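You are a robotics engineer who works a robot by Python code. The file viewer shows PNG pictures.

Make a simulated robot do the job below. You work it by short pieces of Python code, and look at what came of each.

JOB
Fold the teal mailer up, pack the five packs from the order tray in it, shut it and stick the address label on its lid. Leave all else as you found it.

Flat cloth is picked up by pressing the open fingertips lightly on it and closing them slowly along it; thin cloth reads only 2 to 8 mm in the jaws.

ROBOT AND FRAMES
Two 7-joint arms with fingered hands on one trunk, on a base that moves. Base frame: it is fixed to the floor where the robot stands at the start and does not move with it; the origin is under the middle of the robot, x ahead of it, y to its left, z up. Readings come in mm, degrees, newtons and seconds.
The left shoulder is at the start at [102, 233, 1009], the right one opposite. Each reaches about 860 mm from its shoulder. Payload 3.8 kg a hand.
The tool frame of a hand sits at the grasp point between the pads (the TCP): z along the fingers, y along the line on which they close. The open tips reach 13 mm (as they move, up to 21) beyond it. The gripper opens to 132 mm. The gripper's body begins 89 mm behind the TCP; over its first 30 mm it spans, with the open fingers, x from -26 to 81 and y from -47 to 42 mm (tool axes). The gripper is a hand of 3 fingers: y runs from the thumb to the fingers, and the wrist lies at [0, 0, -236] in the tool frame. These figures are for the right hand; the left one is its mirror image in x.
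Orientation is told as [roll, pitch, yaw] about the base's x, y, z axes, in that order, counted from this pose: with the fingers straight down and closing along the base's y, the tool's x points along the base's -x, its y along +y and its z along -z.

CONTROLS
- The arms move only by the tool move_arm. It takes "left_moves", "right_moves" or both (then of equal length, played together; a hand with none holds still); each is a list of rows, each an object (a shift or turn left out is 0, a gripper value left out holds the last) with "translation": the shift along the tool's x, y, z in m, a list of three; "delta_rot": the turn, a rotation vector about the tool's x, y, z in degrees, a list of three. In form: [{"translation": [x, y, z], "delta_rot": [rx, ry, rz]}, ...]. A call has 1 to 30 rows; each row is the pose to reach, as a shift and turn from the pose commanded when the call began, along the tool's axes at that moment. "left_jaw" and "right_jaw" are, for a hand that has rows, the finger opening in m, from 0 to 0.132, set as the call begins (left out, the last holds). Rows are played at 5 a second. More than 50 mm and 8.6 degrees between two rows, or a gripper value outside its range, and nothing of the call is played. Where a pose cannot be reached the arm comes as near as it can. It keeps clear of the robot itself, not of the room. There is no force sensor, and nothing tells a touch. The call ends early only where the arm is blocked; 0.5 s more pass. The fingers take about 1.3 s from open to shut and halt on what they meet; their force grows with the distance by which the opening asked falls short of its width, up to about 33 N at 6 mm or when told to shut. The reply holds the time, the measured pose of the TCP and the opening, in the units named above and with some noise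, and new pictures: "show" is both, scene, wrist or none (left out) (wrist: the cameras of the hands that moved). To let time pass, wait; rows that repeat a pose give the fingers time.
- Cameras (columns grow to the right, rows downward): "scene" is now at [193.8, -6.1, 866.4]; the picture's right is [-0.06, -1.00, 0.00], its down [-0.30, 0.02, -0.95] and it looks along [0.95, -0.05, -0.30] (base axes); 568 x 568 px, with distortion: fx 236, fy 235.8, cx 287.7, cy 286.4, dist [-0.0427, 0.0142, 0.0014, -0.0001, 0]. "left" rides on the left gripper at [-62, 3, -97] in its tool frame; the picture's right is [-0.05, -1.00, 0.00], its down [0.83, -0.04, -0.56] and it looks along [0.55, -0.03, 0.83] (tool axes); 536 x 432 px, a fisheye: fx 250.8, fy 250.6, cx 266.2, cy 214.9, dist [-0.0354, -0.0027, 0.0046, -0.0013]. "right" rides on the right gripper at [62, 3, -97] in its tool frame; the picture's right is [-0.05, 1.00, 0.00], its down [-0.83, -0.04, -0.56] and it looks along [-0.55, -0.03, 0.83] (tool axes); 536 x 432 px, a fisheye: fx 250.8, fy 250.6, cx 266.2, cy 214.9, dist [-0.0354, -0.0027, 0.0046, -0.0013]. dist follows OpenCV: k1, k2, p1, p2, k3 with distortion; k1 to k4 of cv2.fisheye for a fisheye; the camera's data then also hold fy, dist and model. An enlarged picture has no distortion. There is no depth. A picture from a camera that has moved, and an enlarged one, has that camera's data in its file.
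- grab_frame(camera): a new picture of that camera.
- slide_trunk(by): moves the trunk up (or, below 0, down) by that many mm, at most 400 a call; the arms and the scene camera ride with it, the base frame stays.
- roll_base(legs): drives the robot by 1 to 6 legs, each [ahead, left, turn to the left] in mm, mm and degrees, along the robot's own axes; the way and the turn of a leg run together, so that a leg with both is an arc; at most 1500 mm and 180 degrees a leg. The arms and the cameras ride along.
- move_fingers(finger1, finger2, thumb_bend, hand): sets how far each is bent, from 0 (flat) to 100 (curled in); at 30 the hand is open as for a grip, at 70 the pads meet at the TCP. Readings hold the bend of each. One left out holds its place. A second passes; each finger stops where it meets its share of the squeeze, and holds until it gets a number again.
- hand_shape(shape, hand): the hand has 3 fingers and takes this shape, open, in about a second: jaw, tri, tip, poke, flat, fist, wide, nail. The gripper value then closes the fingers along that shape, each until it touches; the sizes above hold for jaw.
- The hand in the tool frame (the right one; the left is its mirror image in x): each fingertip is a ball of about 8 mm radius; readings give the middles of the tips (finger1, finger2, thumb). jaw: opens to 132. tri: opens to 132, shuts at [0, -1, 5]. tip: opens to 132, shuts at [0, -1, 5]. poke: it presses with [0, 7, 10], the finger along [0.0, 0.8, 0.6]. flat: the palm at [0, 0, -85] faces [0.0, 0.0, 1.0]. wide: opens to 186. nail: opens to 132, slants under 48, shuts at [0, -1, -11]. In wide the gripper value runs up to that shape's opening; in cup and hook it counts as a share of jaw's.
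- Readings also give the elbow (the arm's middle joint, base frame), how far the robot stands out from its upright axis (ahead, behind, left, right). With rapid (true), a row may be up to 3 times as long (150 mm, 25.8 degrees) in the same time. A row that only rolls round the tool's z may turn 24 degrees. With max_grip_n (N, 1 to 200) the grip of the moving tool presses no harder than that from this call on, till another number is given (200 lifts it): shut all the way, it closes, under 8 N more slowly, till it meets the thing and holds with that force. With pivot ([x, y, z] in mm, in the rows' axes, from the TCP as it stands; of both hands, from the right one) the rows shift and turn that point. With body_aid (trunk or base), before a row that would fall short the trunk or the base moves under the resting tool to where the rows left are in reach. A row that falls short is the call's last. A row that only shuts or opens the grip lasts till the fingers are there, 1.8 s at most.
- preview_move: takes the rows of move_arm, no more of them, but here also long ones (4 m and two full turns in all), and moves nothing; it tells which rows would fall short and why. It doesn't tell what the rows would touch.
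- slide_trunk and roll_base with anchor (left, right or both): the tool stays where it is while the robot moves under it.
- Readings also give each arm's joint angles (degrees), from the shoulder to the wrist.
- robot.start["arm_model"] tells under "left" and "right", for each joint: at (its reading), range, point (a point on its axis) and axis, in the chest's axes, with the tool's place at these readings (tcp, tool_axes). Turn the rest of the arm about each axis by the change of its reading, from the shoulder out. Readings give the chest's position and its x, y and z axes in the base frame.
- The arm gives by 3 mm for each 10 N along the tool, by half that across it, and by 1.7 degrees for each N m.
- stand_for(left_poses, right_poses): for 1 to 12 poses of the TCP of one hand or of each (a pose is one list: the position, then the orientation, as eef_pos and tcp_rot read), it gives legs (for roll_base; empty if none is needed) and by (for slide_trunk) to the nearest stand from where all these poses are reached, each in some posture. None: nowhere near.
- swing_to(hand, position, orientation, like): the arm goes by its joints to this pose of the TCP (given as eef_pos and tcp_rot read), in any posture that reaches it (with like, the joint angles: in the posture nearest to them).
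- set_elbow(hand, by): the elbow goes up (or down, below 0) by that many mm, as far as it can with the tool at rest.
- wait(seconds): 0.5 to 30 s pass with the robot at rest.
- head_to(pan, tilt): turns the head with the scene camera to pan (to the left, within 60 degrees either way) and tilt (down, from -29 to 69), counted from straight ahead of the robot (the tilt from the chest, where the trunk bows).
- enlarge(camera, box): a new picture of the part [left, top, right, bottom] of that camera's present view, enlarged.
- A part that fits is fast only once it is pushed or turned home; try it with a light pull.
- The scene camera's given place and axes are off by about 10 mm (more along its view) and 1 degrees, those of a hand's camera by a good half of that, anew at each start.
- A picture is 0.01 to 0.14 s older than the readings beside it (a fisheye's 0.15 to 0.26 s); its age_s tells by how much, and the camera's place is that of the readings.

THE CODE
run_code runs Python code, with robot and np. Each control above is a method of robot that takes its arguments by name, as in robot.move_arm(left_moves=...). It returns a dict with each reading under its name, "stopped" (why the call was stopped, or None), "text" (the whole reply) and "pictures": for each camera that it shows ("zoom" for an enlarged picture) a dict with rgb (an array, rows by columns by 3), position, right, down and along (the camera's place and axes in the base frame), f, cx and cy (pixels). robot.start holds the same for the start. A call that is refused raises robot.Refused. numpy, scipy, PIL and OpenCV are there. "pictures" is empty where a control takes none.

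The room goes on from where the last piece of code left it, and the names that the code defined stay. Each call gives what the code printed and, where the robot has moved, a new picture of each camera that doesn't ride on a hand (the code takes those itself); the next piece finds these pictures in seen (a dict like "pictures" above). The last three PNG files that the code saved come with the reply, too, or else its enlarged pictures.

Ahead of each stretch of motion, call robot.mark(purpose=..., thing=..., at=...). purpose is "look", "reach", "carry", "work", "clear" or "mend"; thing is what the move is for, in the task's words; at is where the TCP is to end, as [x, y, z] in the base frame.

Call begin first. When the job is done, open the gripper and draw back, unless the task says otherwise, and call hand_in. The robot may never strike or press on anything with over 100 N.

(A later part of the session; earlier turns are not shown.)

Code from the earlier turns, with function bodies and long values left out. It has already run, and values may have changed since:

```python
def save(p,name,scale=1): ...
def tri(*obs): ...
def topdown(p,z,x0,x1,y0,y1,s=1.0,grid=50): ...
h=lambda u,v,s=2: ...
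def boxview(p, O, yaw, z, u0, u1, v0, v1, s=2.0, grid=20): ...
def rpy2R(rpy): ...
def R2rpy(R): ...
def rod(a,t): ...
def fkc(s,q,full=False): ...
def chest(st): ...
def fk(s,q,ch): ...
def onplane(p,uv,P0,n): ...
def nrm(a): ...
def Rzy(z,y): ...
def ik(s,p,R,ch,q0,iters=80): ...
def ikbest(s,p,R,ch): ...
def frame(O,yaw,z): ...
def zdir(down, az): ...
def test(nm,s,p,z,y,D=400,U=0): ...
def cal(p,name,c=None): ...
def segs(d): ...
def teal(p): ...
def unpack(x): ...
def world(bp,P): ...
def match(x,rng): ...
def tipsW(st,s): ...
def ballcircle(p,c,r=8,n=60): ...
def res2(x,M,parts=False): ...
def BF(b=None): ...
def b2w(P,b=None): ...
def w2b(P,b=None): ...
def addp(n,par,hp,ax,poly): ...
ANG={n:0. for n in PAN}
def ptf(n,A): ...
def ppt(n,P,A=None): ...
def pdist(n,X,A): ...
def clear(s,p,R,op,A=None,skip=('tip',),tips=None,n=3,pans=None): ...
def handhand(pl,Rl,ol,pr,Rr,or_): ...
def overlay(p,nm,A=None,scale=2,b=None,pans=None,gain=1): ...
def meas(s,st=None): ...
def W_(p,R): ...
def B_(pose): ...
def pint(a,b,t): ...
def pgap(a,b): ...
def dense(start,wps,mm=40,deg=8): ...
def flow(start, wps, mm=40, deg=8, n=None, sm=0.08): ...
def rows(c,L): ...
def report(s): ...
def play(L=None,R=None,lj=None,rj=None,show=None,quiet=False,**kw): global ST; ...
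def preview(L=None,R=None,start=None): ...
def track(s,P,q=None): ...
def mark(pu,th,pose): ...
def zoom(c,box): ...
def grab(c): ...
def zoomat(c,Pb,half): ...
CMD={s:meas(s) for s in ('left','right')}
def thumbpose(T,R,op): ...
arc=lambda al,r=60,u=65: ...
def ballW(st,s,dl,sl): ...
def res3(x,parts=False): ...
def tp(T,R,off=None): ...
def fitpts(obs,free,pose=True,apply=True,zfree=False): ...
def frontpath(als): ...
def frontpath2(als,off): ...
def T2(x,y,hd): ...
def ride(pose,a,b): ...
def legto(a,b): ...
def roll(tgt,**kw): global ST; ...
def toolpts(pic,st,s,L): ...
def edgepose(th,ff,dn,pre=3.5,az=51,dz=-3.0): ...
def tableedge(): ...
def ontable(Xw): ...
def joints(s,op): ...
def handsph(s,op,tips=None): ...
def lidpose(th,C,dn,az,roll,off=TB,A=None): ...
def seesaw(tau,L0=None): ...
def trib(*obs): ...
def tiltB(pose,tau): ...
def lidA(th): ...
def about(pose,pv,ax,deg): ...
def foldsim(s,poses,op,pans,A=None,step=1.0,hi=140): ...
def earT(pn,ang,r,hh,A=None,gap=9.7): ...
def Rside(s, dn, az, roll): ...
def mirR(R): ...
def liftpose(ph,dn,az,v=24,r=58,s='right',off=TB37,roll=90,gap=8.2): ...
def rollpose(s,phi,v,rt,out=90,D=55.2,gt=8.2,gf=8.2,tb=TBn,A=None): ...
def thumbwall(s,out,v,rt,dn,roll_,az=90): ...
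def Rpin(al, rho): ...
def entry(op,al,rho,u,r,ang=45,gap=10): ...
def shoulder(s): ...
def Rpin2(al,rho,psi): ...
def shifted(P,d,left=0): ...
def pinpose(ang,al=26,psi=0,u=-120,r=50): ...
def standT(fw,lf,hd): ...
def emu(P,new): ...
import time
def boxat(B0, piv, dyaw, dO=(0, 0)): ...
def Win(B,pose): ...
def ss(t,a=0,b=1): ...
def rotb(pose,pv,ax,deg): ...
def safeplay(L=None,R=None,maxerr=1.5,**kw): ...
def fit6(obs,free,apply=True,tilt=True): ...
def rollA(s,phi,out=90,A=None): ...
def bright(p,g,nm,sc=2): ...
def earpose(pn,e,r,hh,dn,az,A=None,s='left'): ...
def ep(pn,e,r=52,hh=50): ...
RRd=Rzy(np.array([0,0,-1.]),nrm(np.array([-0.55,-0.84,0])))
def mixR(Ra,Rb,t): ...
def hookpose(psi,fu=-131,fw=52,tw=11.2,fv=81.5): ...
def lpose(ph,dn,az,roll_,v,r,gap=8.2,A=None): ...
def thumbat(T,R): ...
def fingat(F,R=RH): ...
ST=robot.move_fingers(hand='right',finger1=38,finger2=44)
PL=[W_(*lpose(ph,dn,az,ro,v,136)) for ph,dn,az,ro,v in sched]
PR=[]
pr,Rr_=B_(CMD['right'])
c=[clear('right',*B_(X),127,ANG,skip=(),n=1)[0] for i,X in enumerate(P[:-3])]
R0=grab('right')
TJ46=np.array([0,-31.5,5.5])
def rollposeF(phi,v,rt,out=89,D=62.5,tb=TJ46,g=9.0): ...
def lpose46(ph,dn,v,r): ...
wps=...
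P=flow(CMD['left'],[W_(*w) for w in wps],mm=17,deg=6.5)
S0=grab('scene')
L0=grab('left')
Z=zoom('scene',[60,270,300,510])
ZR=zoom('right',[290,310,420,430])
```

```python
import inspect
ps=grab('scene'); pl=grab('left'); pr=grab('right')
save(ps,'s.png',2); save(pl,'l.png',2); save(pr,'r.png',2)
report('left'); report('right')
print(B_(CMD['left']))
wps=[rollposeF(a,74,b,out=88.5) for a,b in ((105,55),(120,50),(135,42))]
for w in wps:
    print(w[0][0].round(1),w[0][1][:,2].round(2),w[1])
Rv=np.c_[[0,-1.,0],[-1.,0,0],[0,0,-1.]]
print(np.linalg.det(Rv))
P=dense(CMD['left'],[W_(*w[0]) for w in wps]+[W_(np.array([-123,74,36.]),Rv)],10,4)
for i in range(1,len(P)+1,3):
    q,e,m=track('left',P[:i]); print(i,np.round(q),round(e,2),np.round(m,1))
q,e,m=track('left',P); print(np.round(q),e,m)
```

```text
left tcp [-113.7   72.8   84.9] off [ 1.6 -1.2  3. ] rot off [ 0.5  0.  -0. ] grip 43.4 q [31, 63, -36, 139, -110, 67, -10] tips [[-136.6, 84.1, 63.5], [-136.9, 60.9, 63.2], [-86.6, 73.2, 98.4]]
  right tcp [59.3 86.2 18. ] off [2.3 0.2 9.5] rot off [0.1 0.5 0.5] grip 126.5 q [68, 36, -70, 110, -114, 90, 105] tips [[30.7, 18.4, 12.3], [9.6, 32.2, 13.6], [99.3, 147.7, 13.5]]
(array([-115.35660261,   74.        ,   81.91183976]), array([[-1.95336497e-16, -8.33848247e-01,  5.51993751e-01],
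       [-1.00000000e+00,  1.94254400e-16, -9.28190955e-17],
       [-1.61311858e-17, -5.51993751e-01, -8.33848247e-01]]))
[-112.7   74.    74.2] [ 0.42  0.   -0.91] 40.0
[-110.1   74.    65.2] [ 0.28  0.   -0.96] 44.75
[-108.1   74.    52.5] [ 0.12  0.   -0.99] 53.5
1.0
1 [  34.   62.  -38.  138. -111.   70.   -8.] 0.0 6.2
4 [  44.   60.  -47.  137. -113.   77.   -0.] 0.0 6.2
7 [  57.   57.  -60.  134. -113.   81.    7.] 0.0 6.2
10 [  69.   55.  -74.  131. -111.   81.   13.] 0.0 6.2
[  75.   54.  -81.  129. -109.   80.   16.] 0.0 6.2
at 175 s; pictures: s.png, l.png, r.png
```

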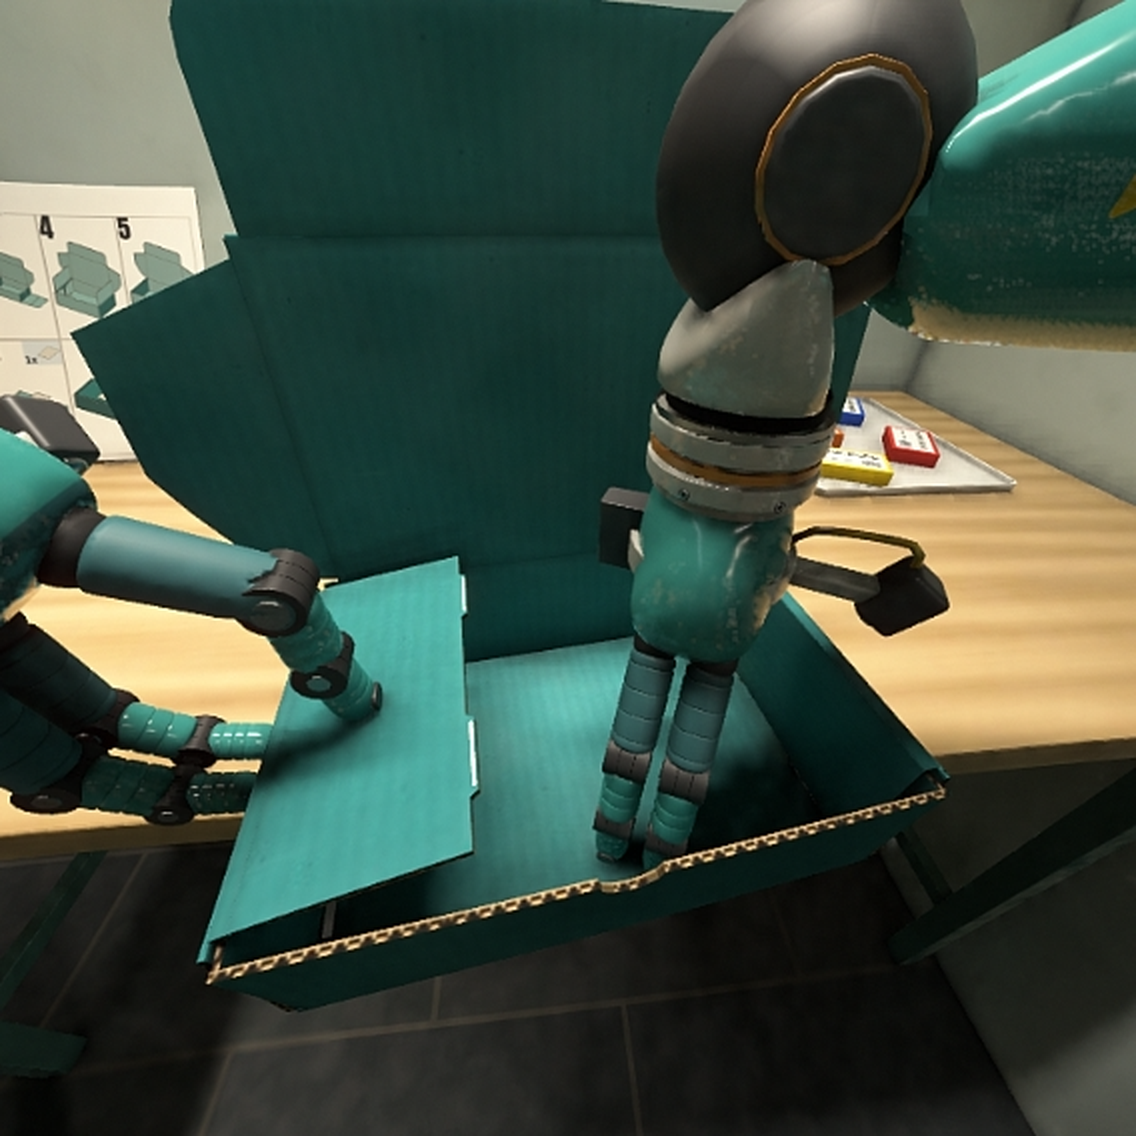

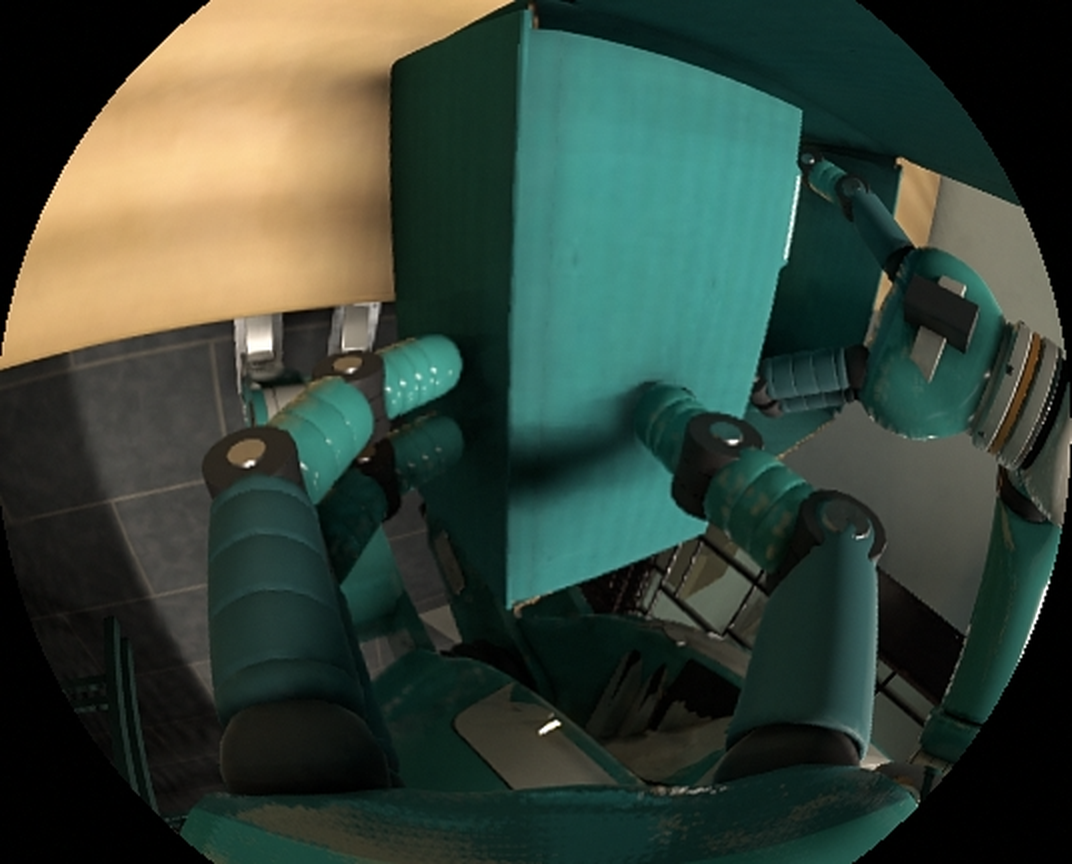

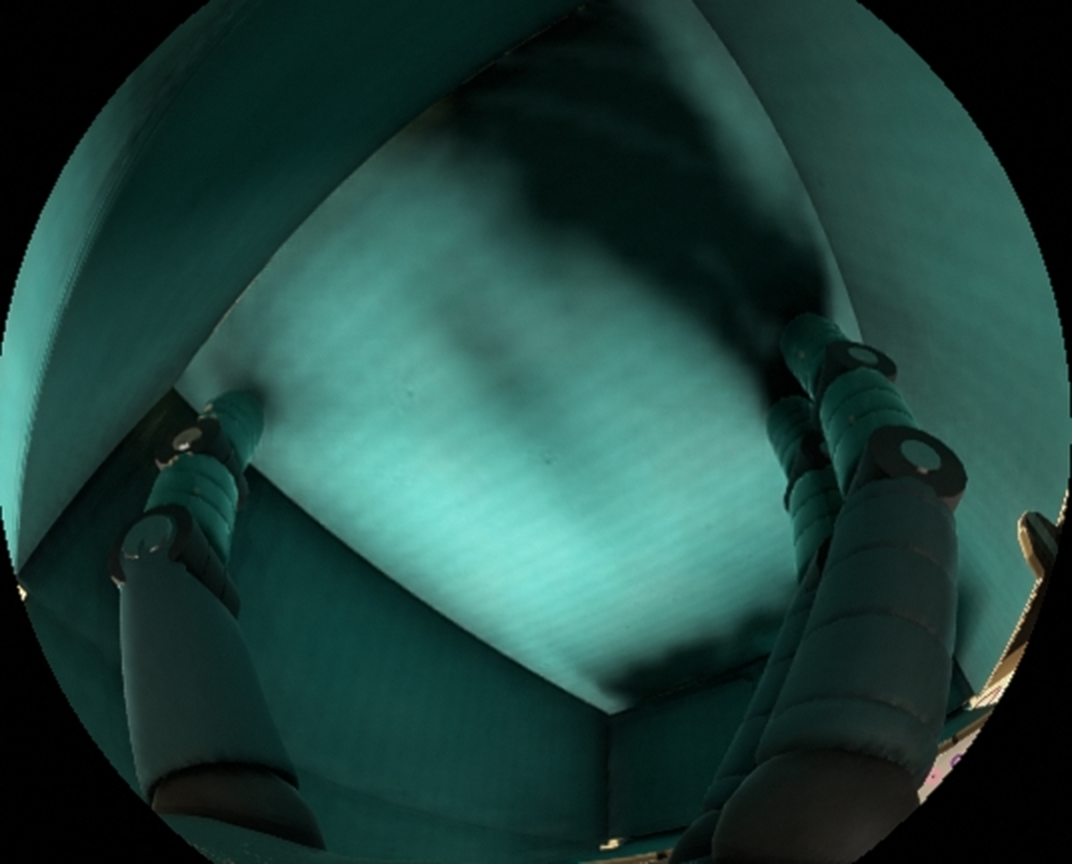

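```python
prb,Rrb=B_(CMD['right'])
for w in wps+[((np.array([-123,74,36.]),Rv),0,rollA('left',178,90))]:
    (p,R),d,A=w
    print(p.round(),handhand(p,R,46,prb+np.array([0,0,9]),Rrb,127),clear('left',p,R,46,A))
```

```text
[-113.   74.   74.] (84.9, 'thtip', 'f2p') [(8.4, 'outL', 'f1d'), (10.5, 'inL', 'thd'), (13.1, 'efL', 'f2d')]
[-110.   74.   65.] (79.3, 'thd', 'f2p') [(7.2, 'outL', 'f1d'), (10.1, 'inL', 'thd'), (11.7, 'efL', 'f2d')]
[-108.   74.   52.] (70.8, 'thm', 'f2p') [(5.9, 'outL', 'f1d'), (9.6, 'inL', 'thd'), (10.2, 'efL', 'f2d')]
[-123.   74.   36.] (77.5, 'thm', 'f2p') [(16.6, 'flL', 'cam'), (18.3, 'lid', 'cam'), (20.5, 'inL', 'thd')]
at 175 s; pictures: none, as the robot has not moved
```

```python
tg=[W_(*w[0]) for w in wps]
mark('work','left side wall of the mailer',tg[-1])
P=dense(CMD['left'],tg[:2],7,3.5)
safeplay(L=P)
import time; time.sleep(0.5)
ps=grab('scene'); pl=grab('left')
save(ps,'s.png',2); save(pl,'l.png',2)
```

```text
left tcp [-109.8   73.5   69.8] off [ 0.3 -0.5  4.6] rot off [ 0.6 -0.3 -0.1] grip 46.1 q [46, 54, -46, 136, -115, 87, 2] tips [[-137.9, 84.8, 56.0], [-138.3, 61.6, 55.7], [-77.0, 72.9, 74.8]]
at 176 s; pictures: scene, s.png, l.png
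```

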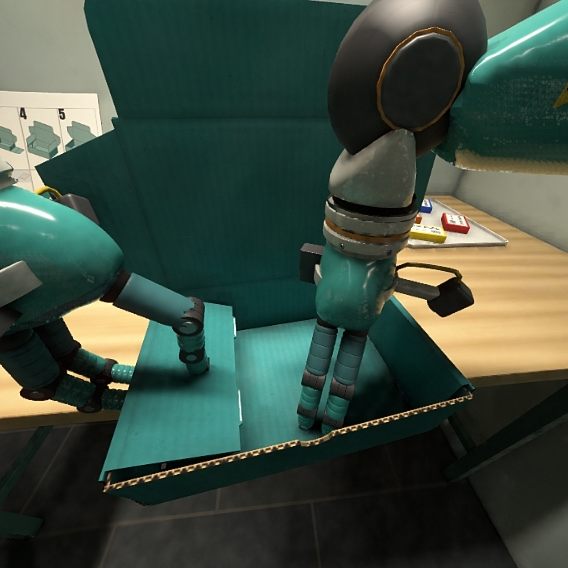

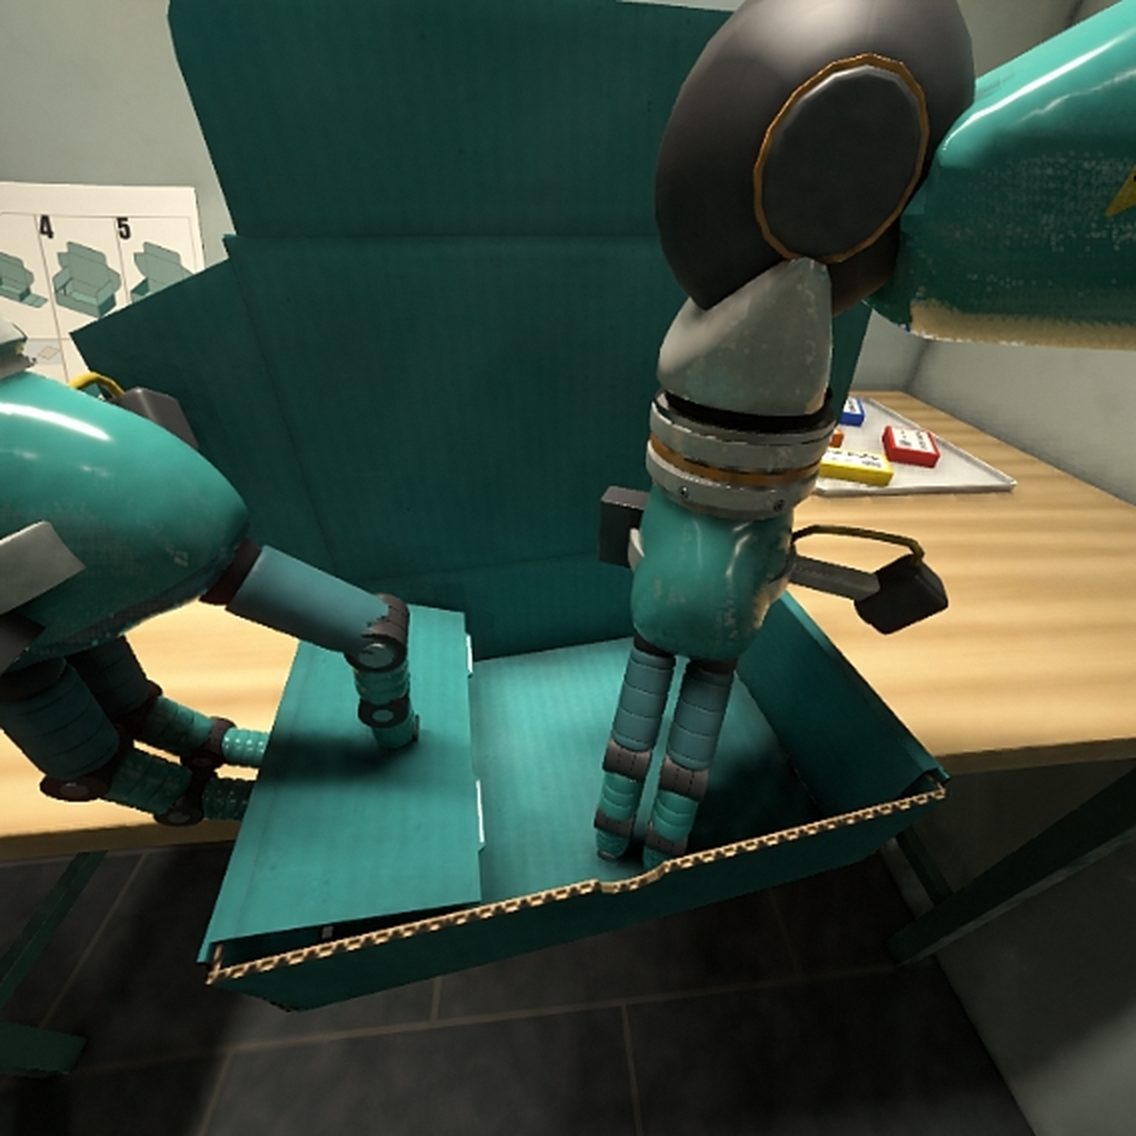

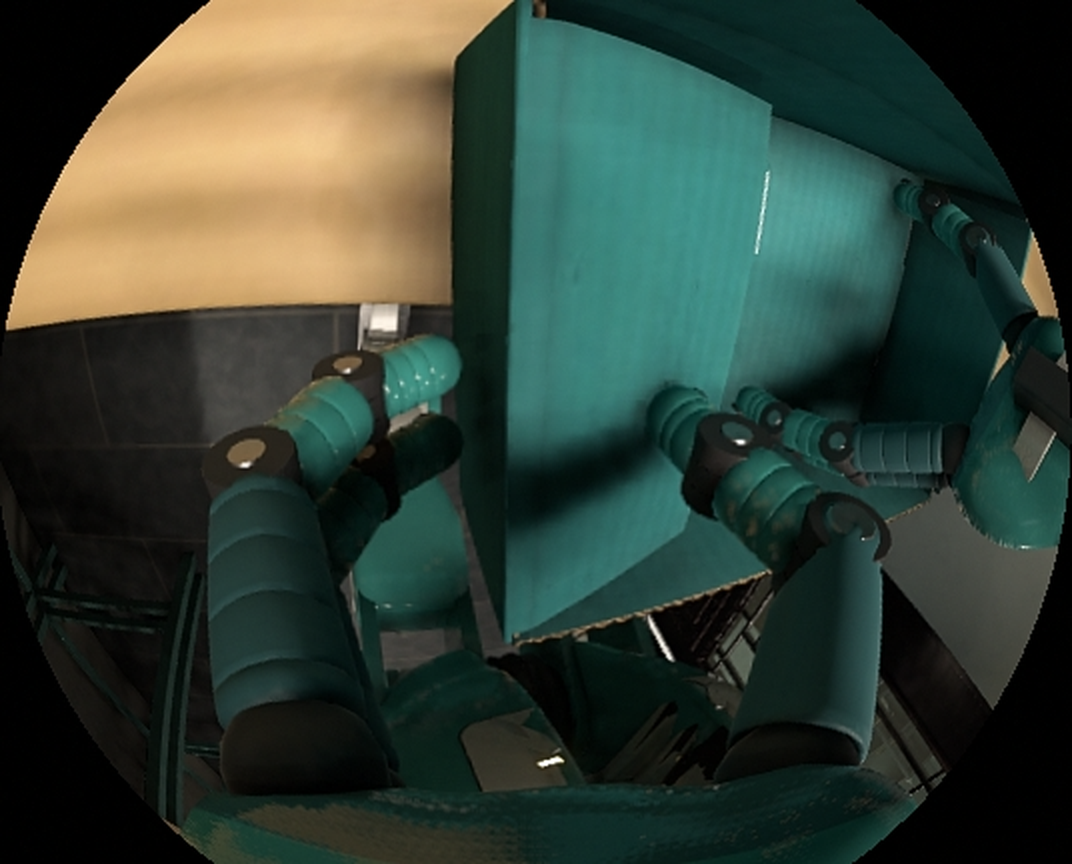

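```python
P=dense(CMD['left'],tg[2:],6,3.5)
safeplay(L=P)
time.sleep(0.5)
ps=grab('scene'); pl=grab('left'); pr=grab('right')
save(ps,'s.png',2); save(pl,'l.png',2); save(pr,'r.png',2)
```

```text
left tcp [-106.6   73.    56.5] off [ 1.6 -1.   4. ] rot off [ 0.5  0.1 -0. ] grip 45.8 q [52, 48, -53, 132, -116, 97, 7] tips [[-136.7, 84.2, 47.6], [-137.0, 61.0, 47.4], [-74.5, 72.4, 56.7]]
at 178 s; pictures: scene, s.png, l.png, r.png
```

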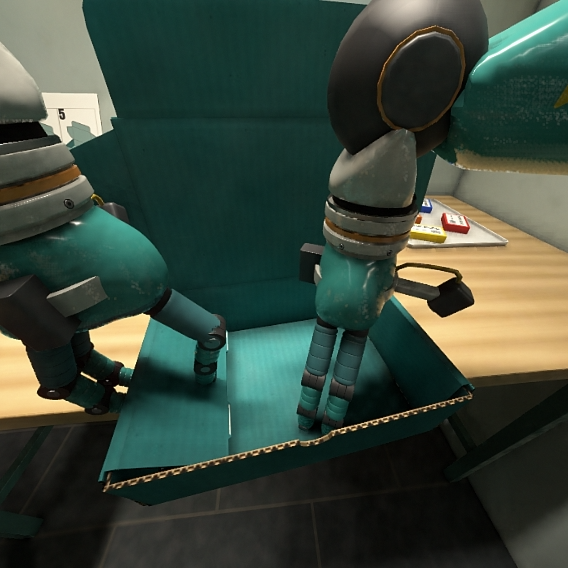

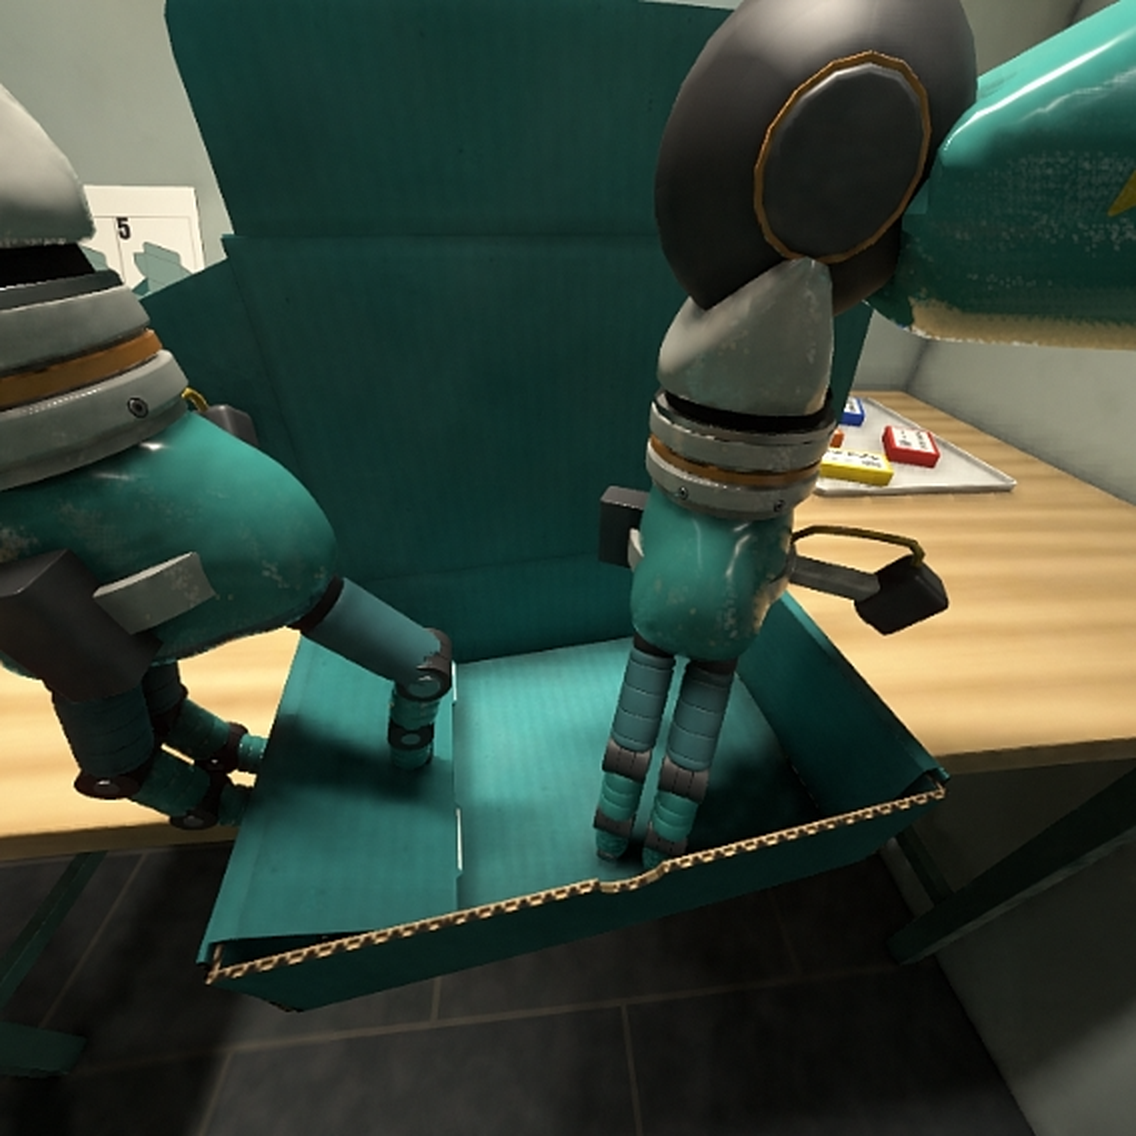

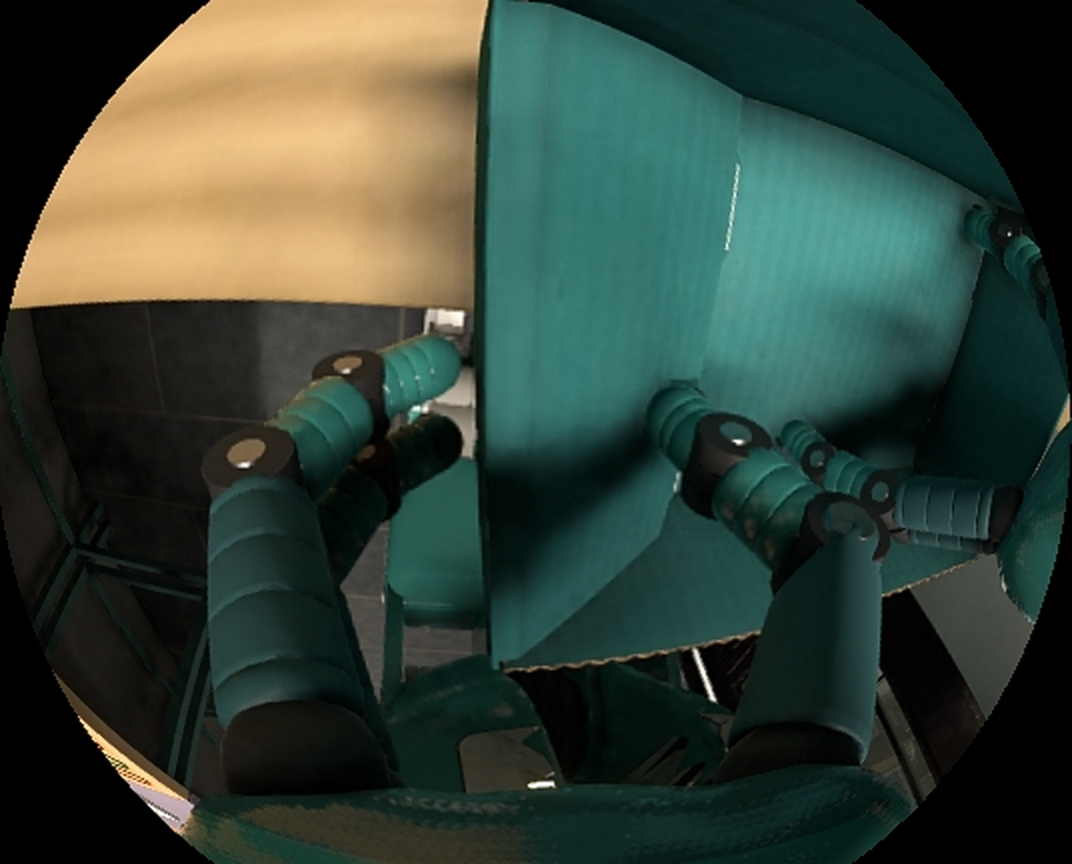

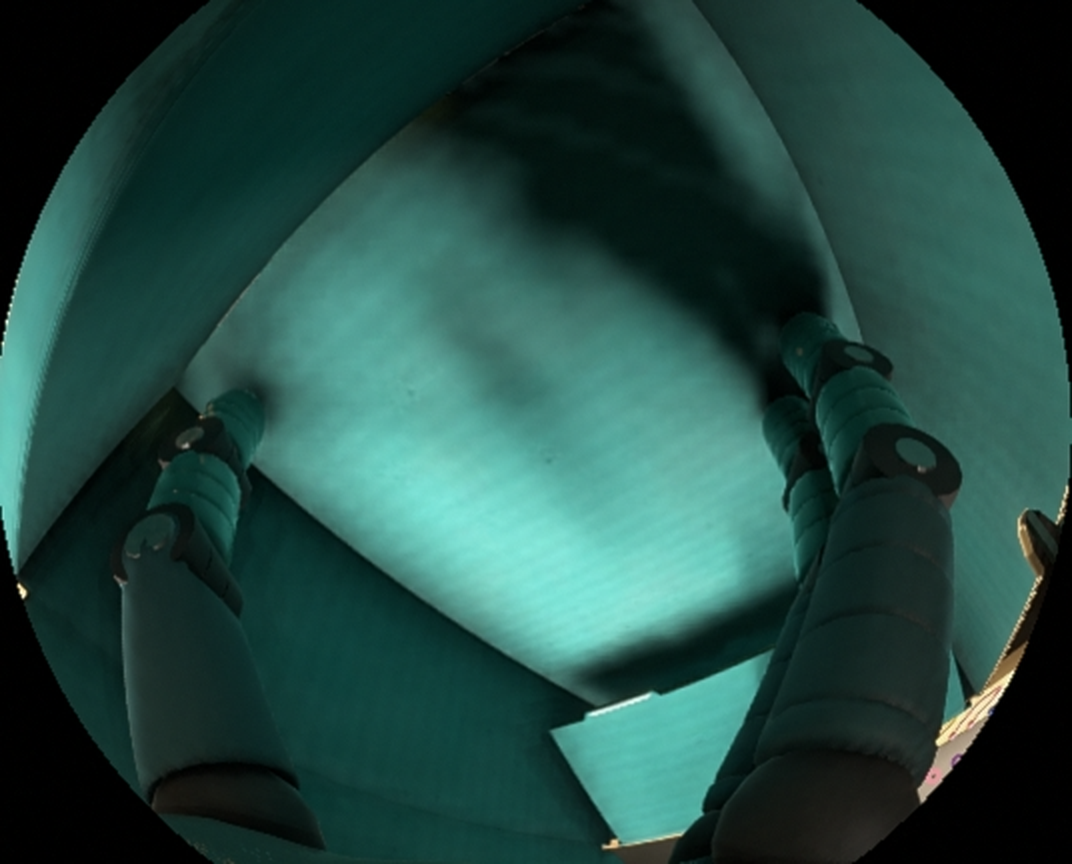

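```python
T=W_(np.array([-122.5,76,35.]),Rv)
mark('work','left side wall of the mailer',T)
P=[pint(CMD['left'],T,t) for t in (0.35,0.7,1.0)]
safeplay(L=P,lj=0.0,max_grip_n=200)
ST=robot.wait(seconds=1.5); report('left'); report('right')
ps=grab('scene'); pl=grab('left'); pr=grab('right')
save(ps,'s.png',2); save(pl,'l.png',2); save(pr,'r.png',2)
```

```text
left tcp [-121.9   75.7   37.9] off [ 0.6 -0.3  2.9] rot off [ 0.2 -0.  -0.2] grip 33.4 q [55, 47, -58, 129, -116, 99, 8] tips [[-139.7, 87.9, 32.8], [-140.5, 63.7, 33.0], [-88.5, 76.2, 33.5]]
  left tcp [-126.1   76.5   35.8] off [-3.6  0.5  0.8] rot off [ 0.2  0.6 -0.1] grip 14.2 q [55, 47, -59, 128, -116, 100, 8] tips [[-129.5, 87.8, 33.1], [-129.6, 64.9, 32.0], [-109.4, 76.7, 34.6]]
  right tcp [59.6 89.2 18.6] off [ 2.6  3.2 10.1] rot off [0.1 0.4 0.4] grip 127.3 q [68, 36, -70, 110, -113, 90, 105] tips [[31.9, 23.0, 13.4], [11.0, 36.5, 12.7], [98.0, 150.0, 14.3]]
at 180 s; pictures: scene, s.png, l.png, r.png
```

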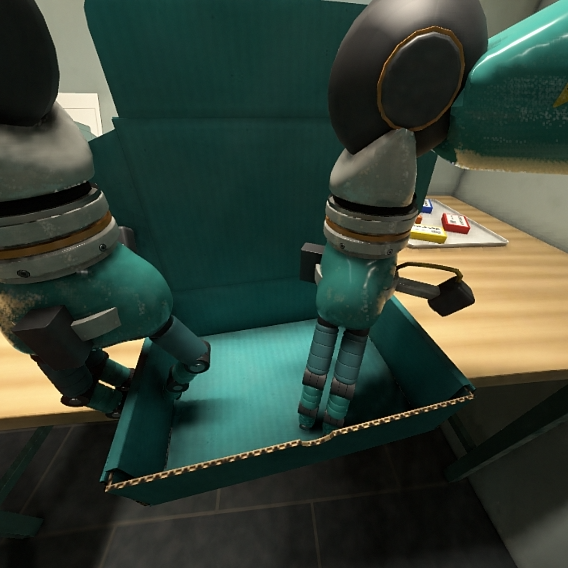

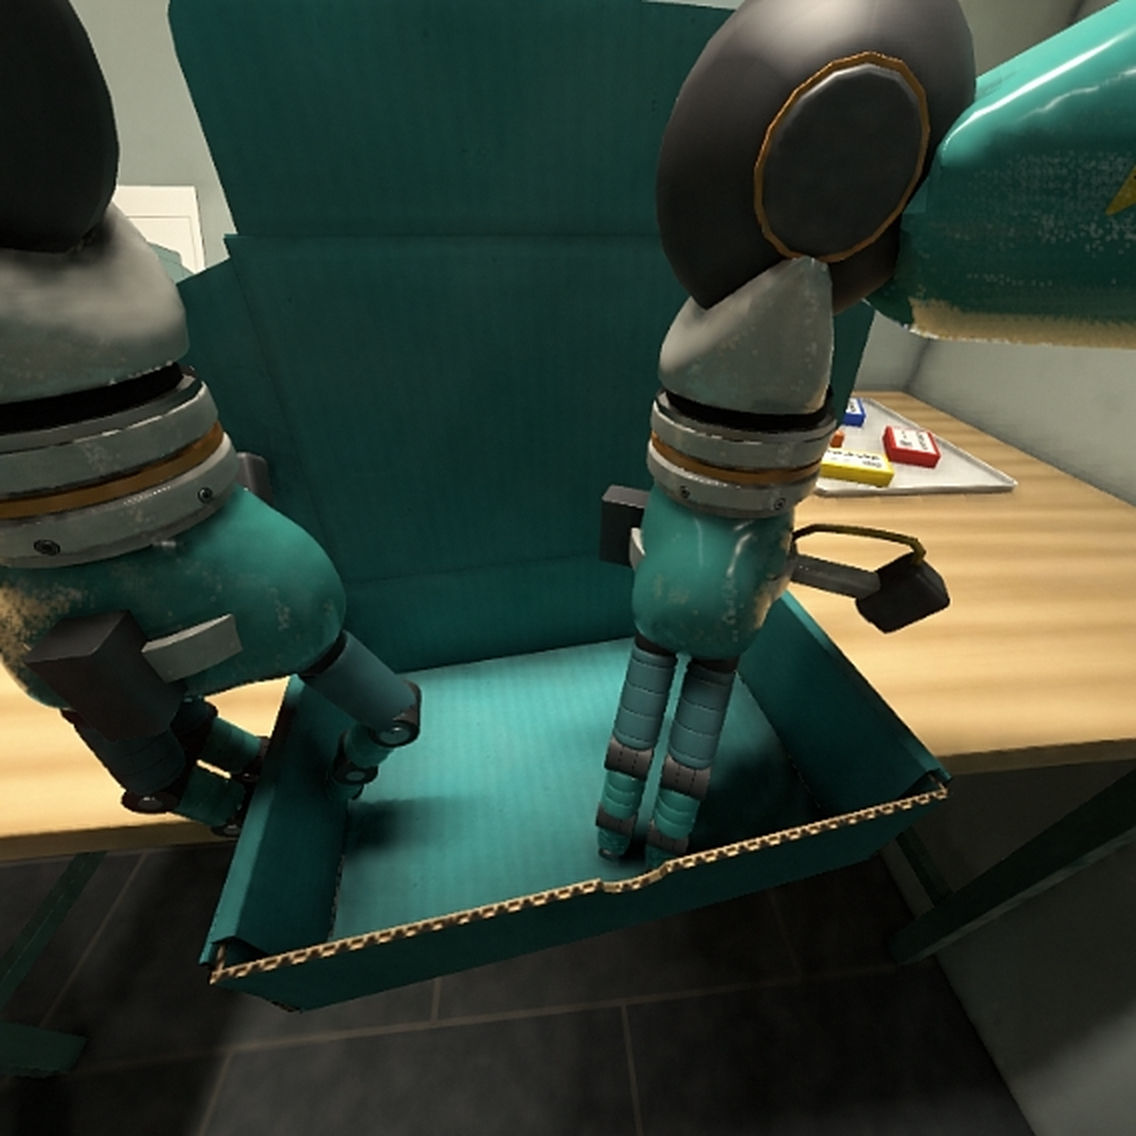

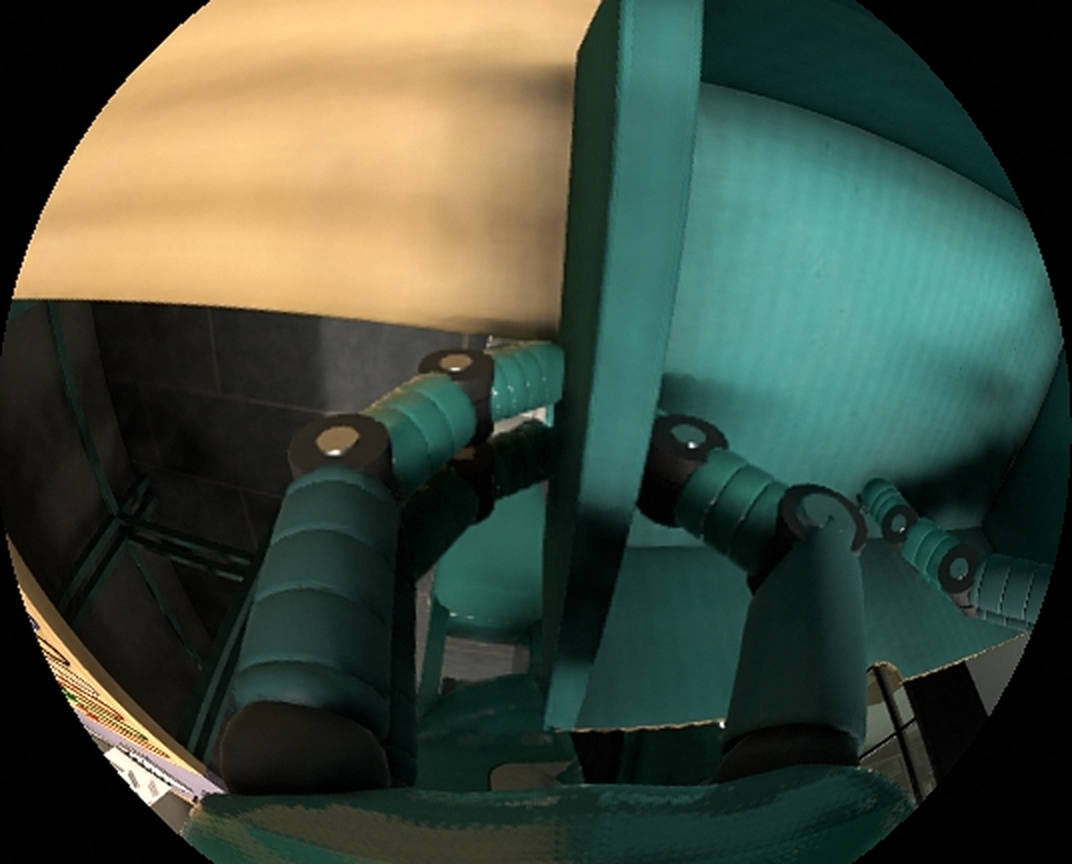

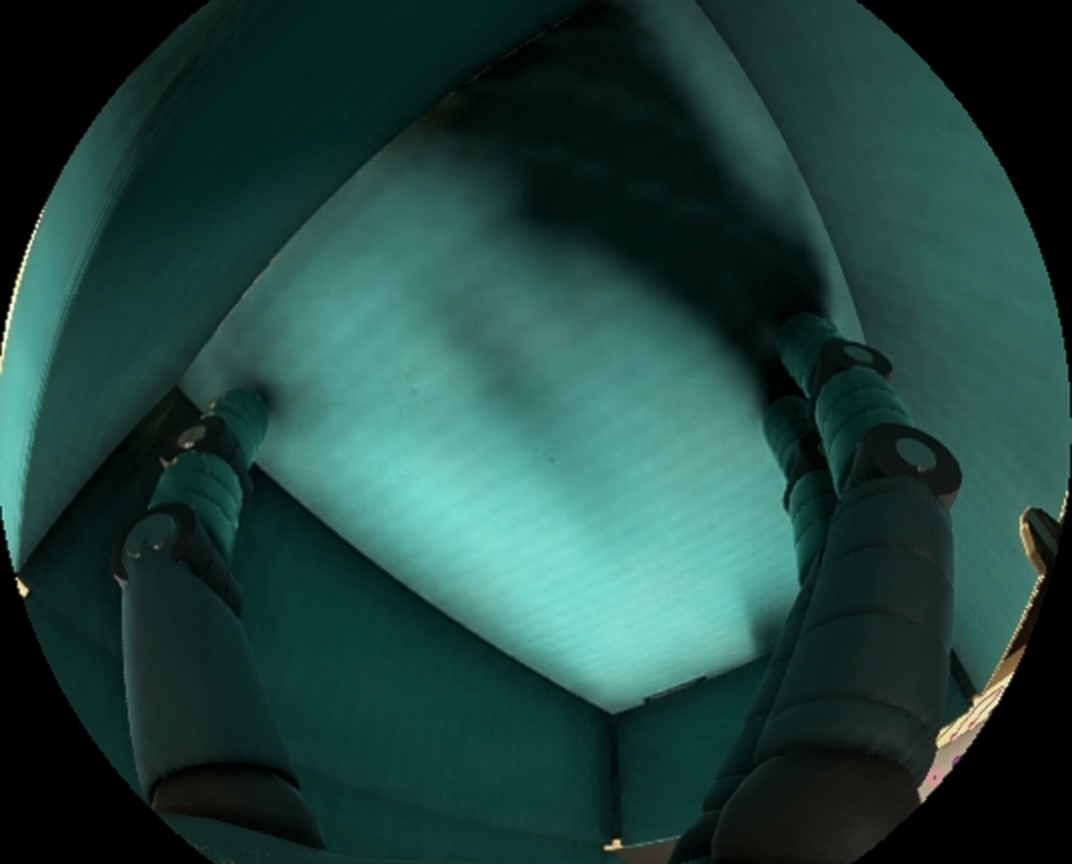

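```python
z1=zoom('right',[290,320,410,440] if False else [290,315,400,425])
z2=zoom('scene',[90,330,250,510])
save(z1,'a.png',1); save(z2,'b.png',1)
bright(z1,2.0,'a.png'); bright(z2,2.0,'b.png')
print(ST['text'][:1500])
```

```text
t: 180.4
left_eef_pos: [480.0, 48.5, 832.2]
left_tcp_rot: [0.6, -0.2, -13.3]
left_grip_width: 14.2
left_shape: jaw
left_bend: [72.0, 72.0, 62.0]
left_fingertips: [[-11.2, 3.4, 2.8], [11.7, 3.4, 3.8], [-0.2, -16.7, 1.0]]
left_joint angles: [54.7, 46.9, -58.6, 128.5, -116.3, 99.8, 7.5]
left_elbow: [558.6, 329.7, 1035.3]
right_eef_pos: [450.0, -135.2, 815.0]
right_tcp_rot: [0.2, -0.4, 44.0]
right_grip_width: 127.3
right_shape: nail
right_bend: [32.0, 32.0, 32.0]
right_fingertips: [[12.6, 70.6, 5.4], [-12.2, 70.6, 6.2], [-0.7, -72.0, 4.1]]
right_joint angles: [68.0, 35.9, -69.5, 110.2, -113.3, 90.5, 105.1]
right_elbow: [271.2, -377.6, 1054.9]
trunk travel left (down, up): [-475.0, 7.0]
robot x, y, heading: [147.5, 67.5, -26.0]
stands out: [441.0, 280.0, 487.0, 402.0]
chest position: [137.6, 72.4, 1177.7]
chest axes: [[0.8874, -0.4339, -0.156], [0.4392, 0.8984, -0.0005], [0.1404, -0.068, 0.9878]]
head pan, tilt: [0.1, 38.0]
at 180 s; pictures: a.png, b.png
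```

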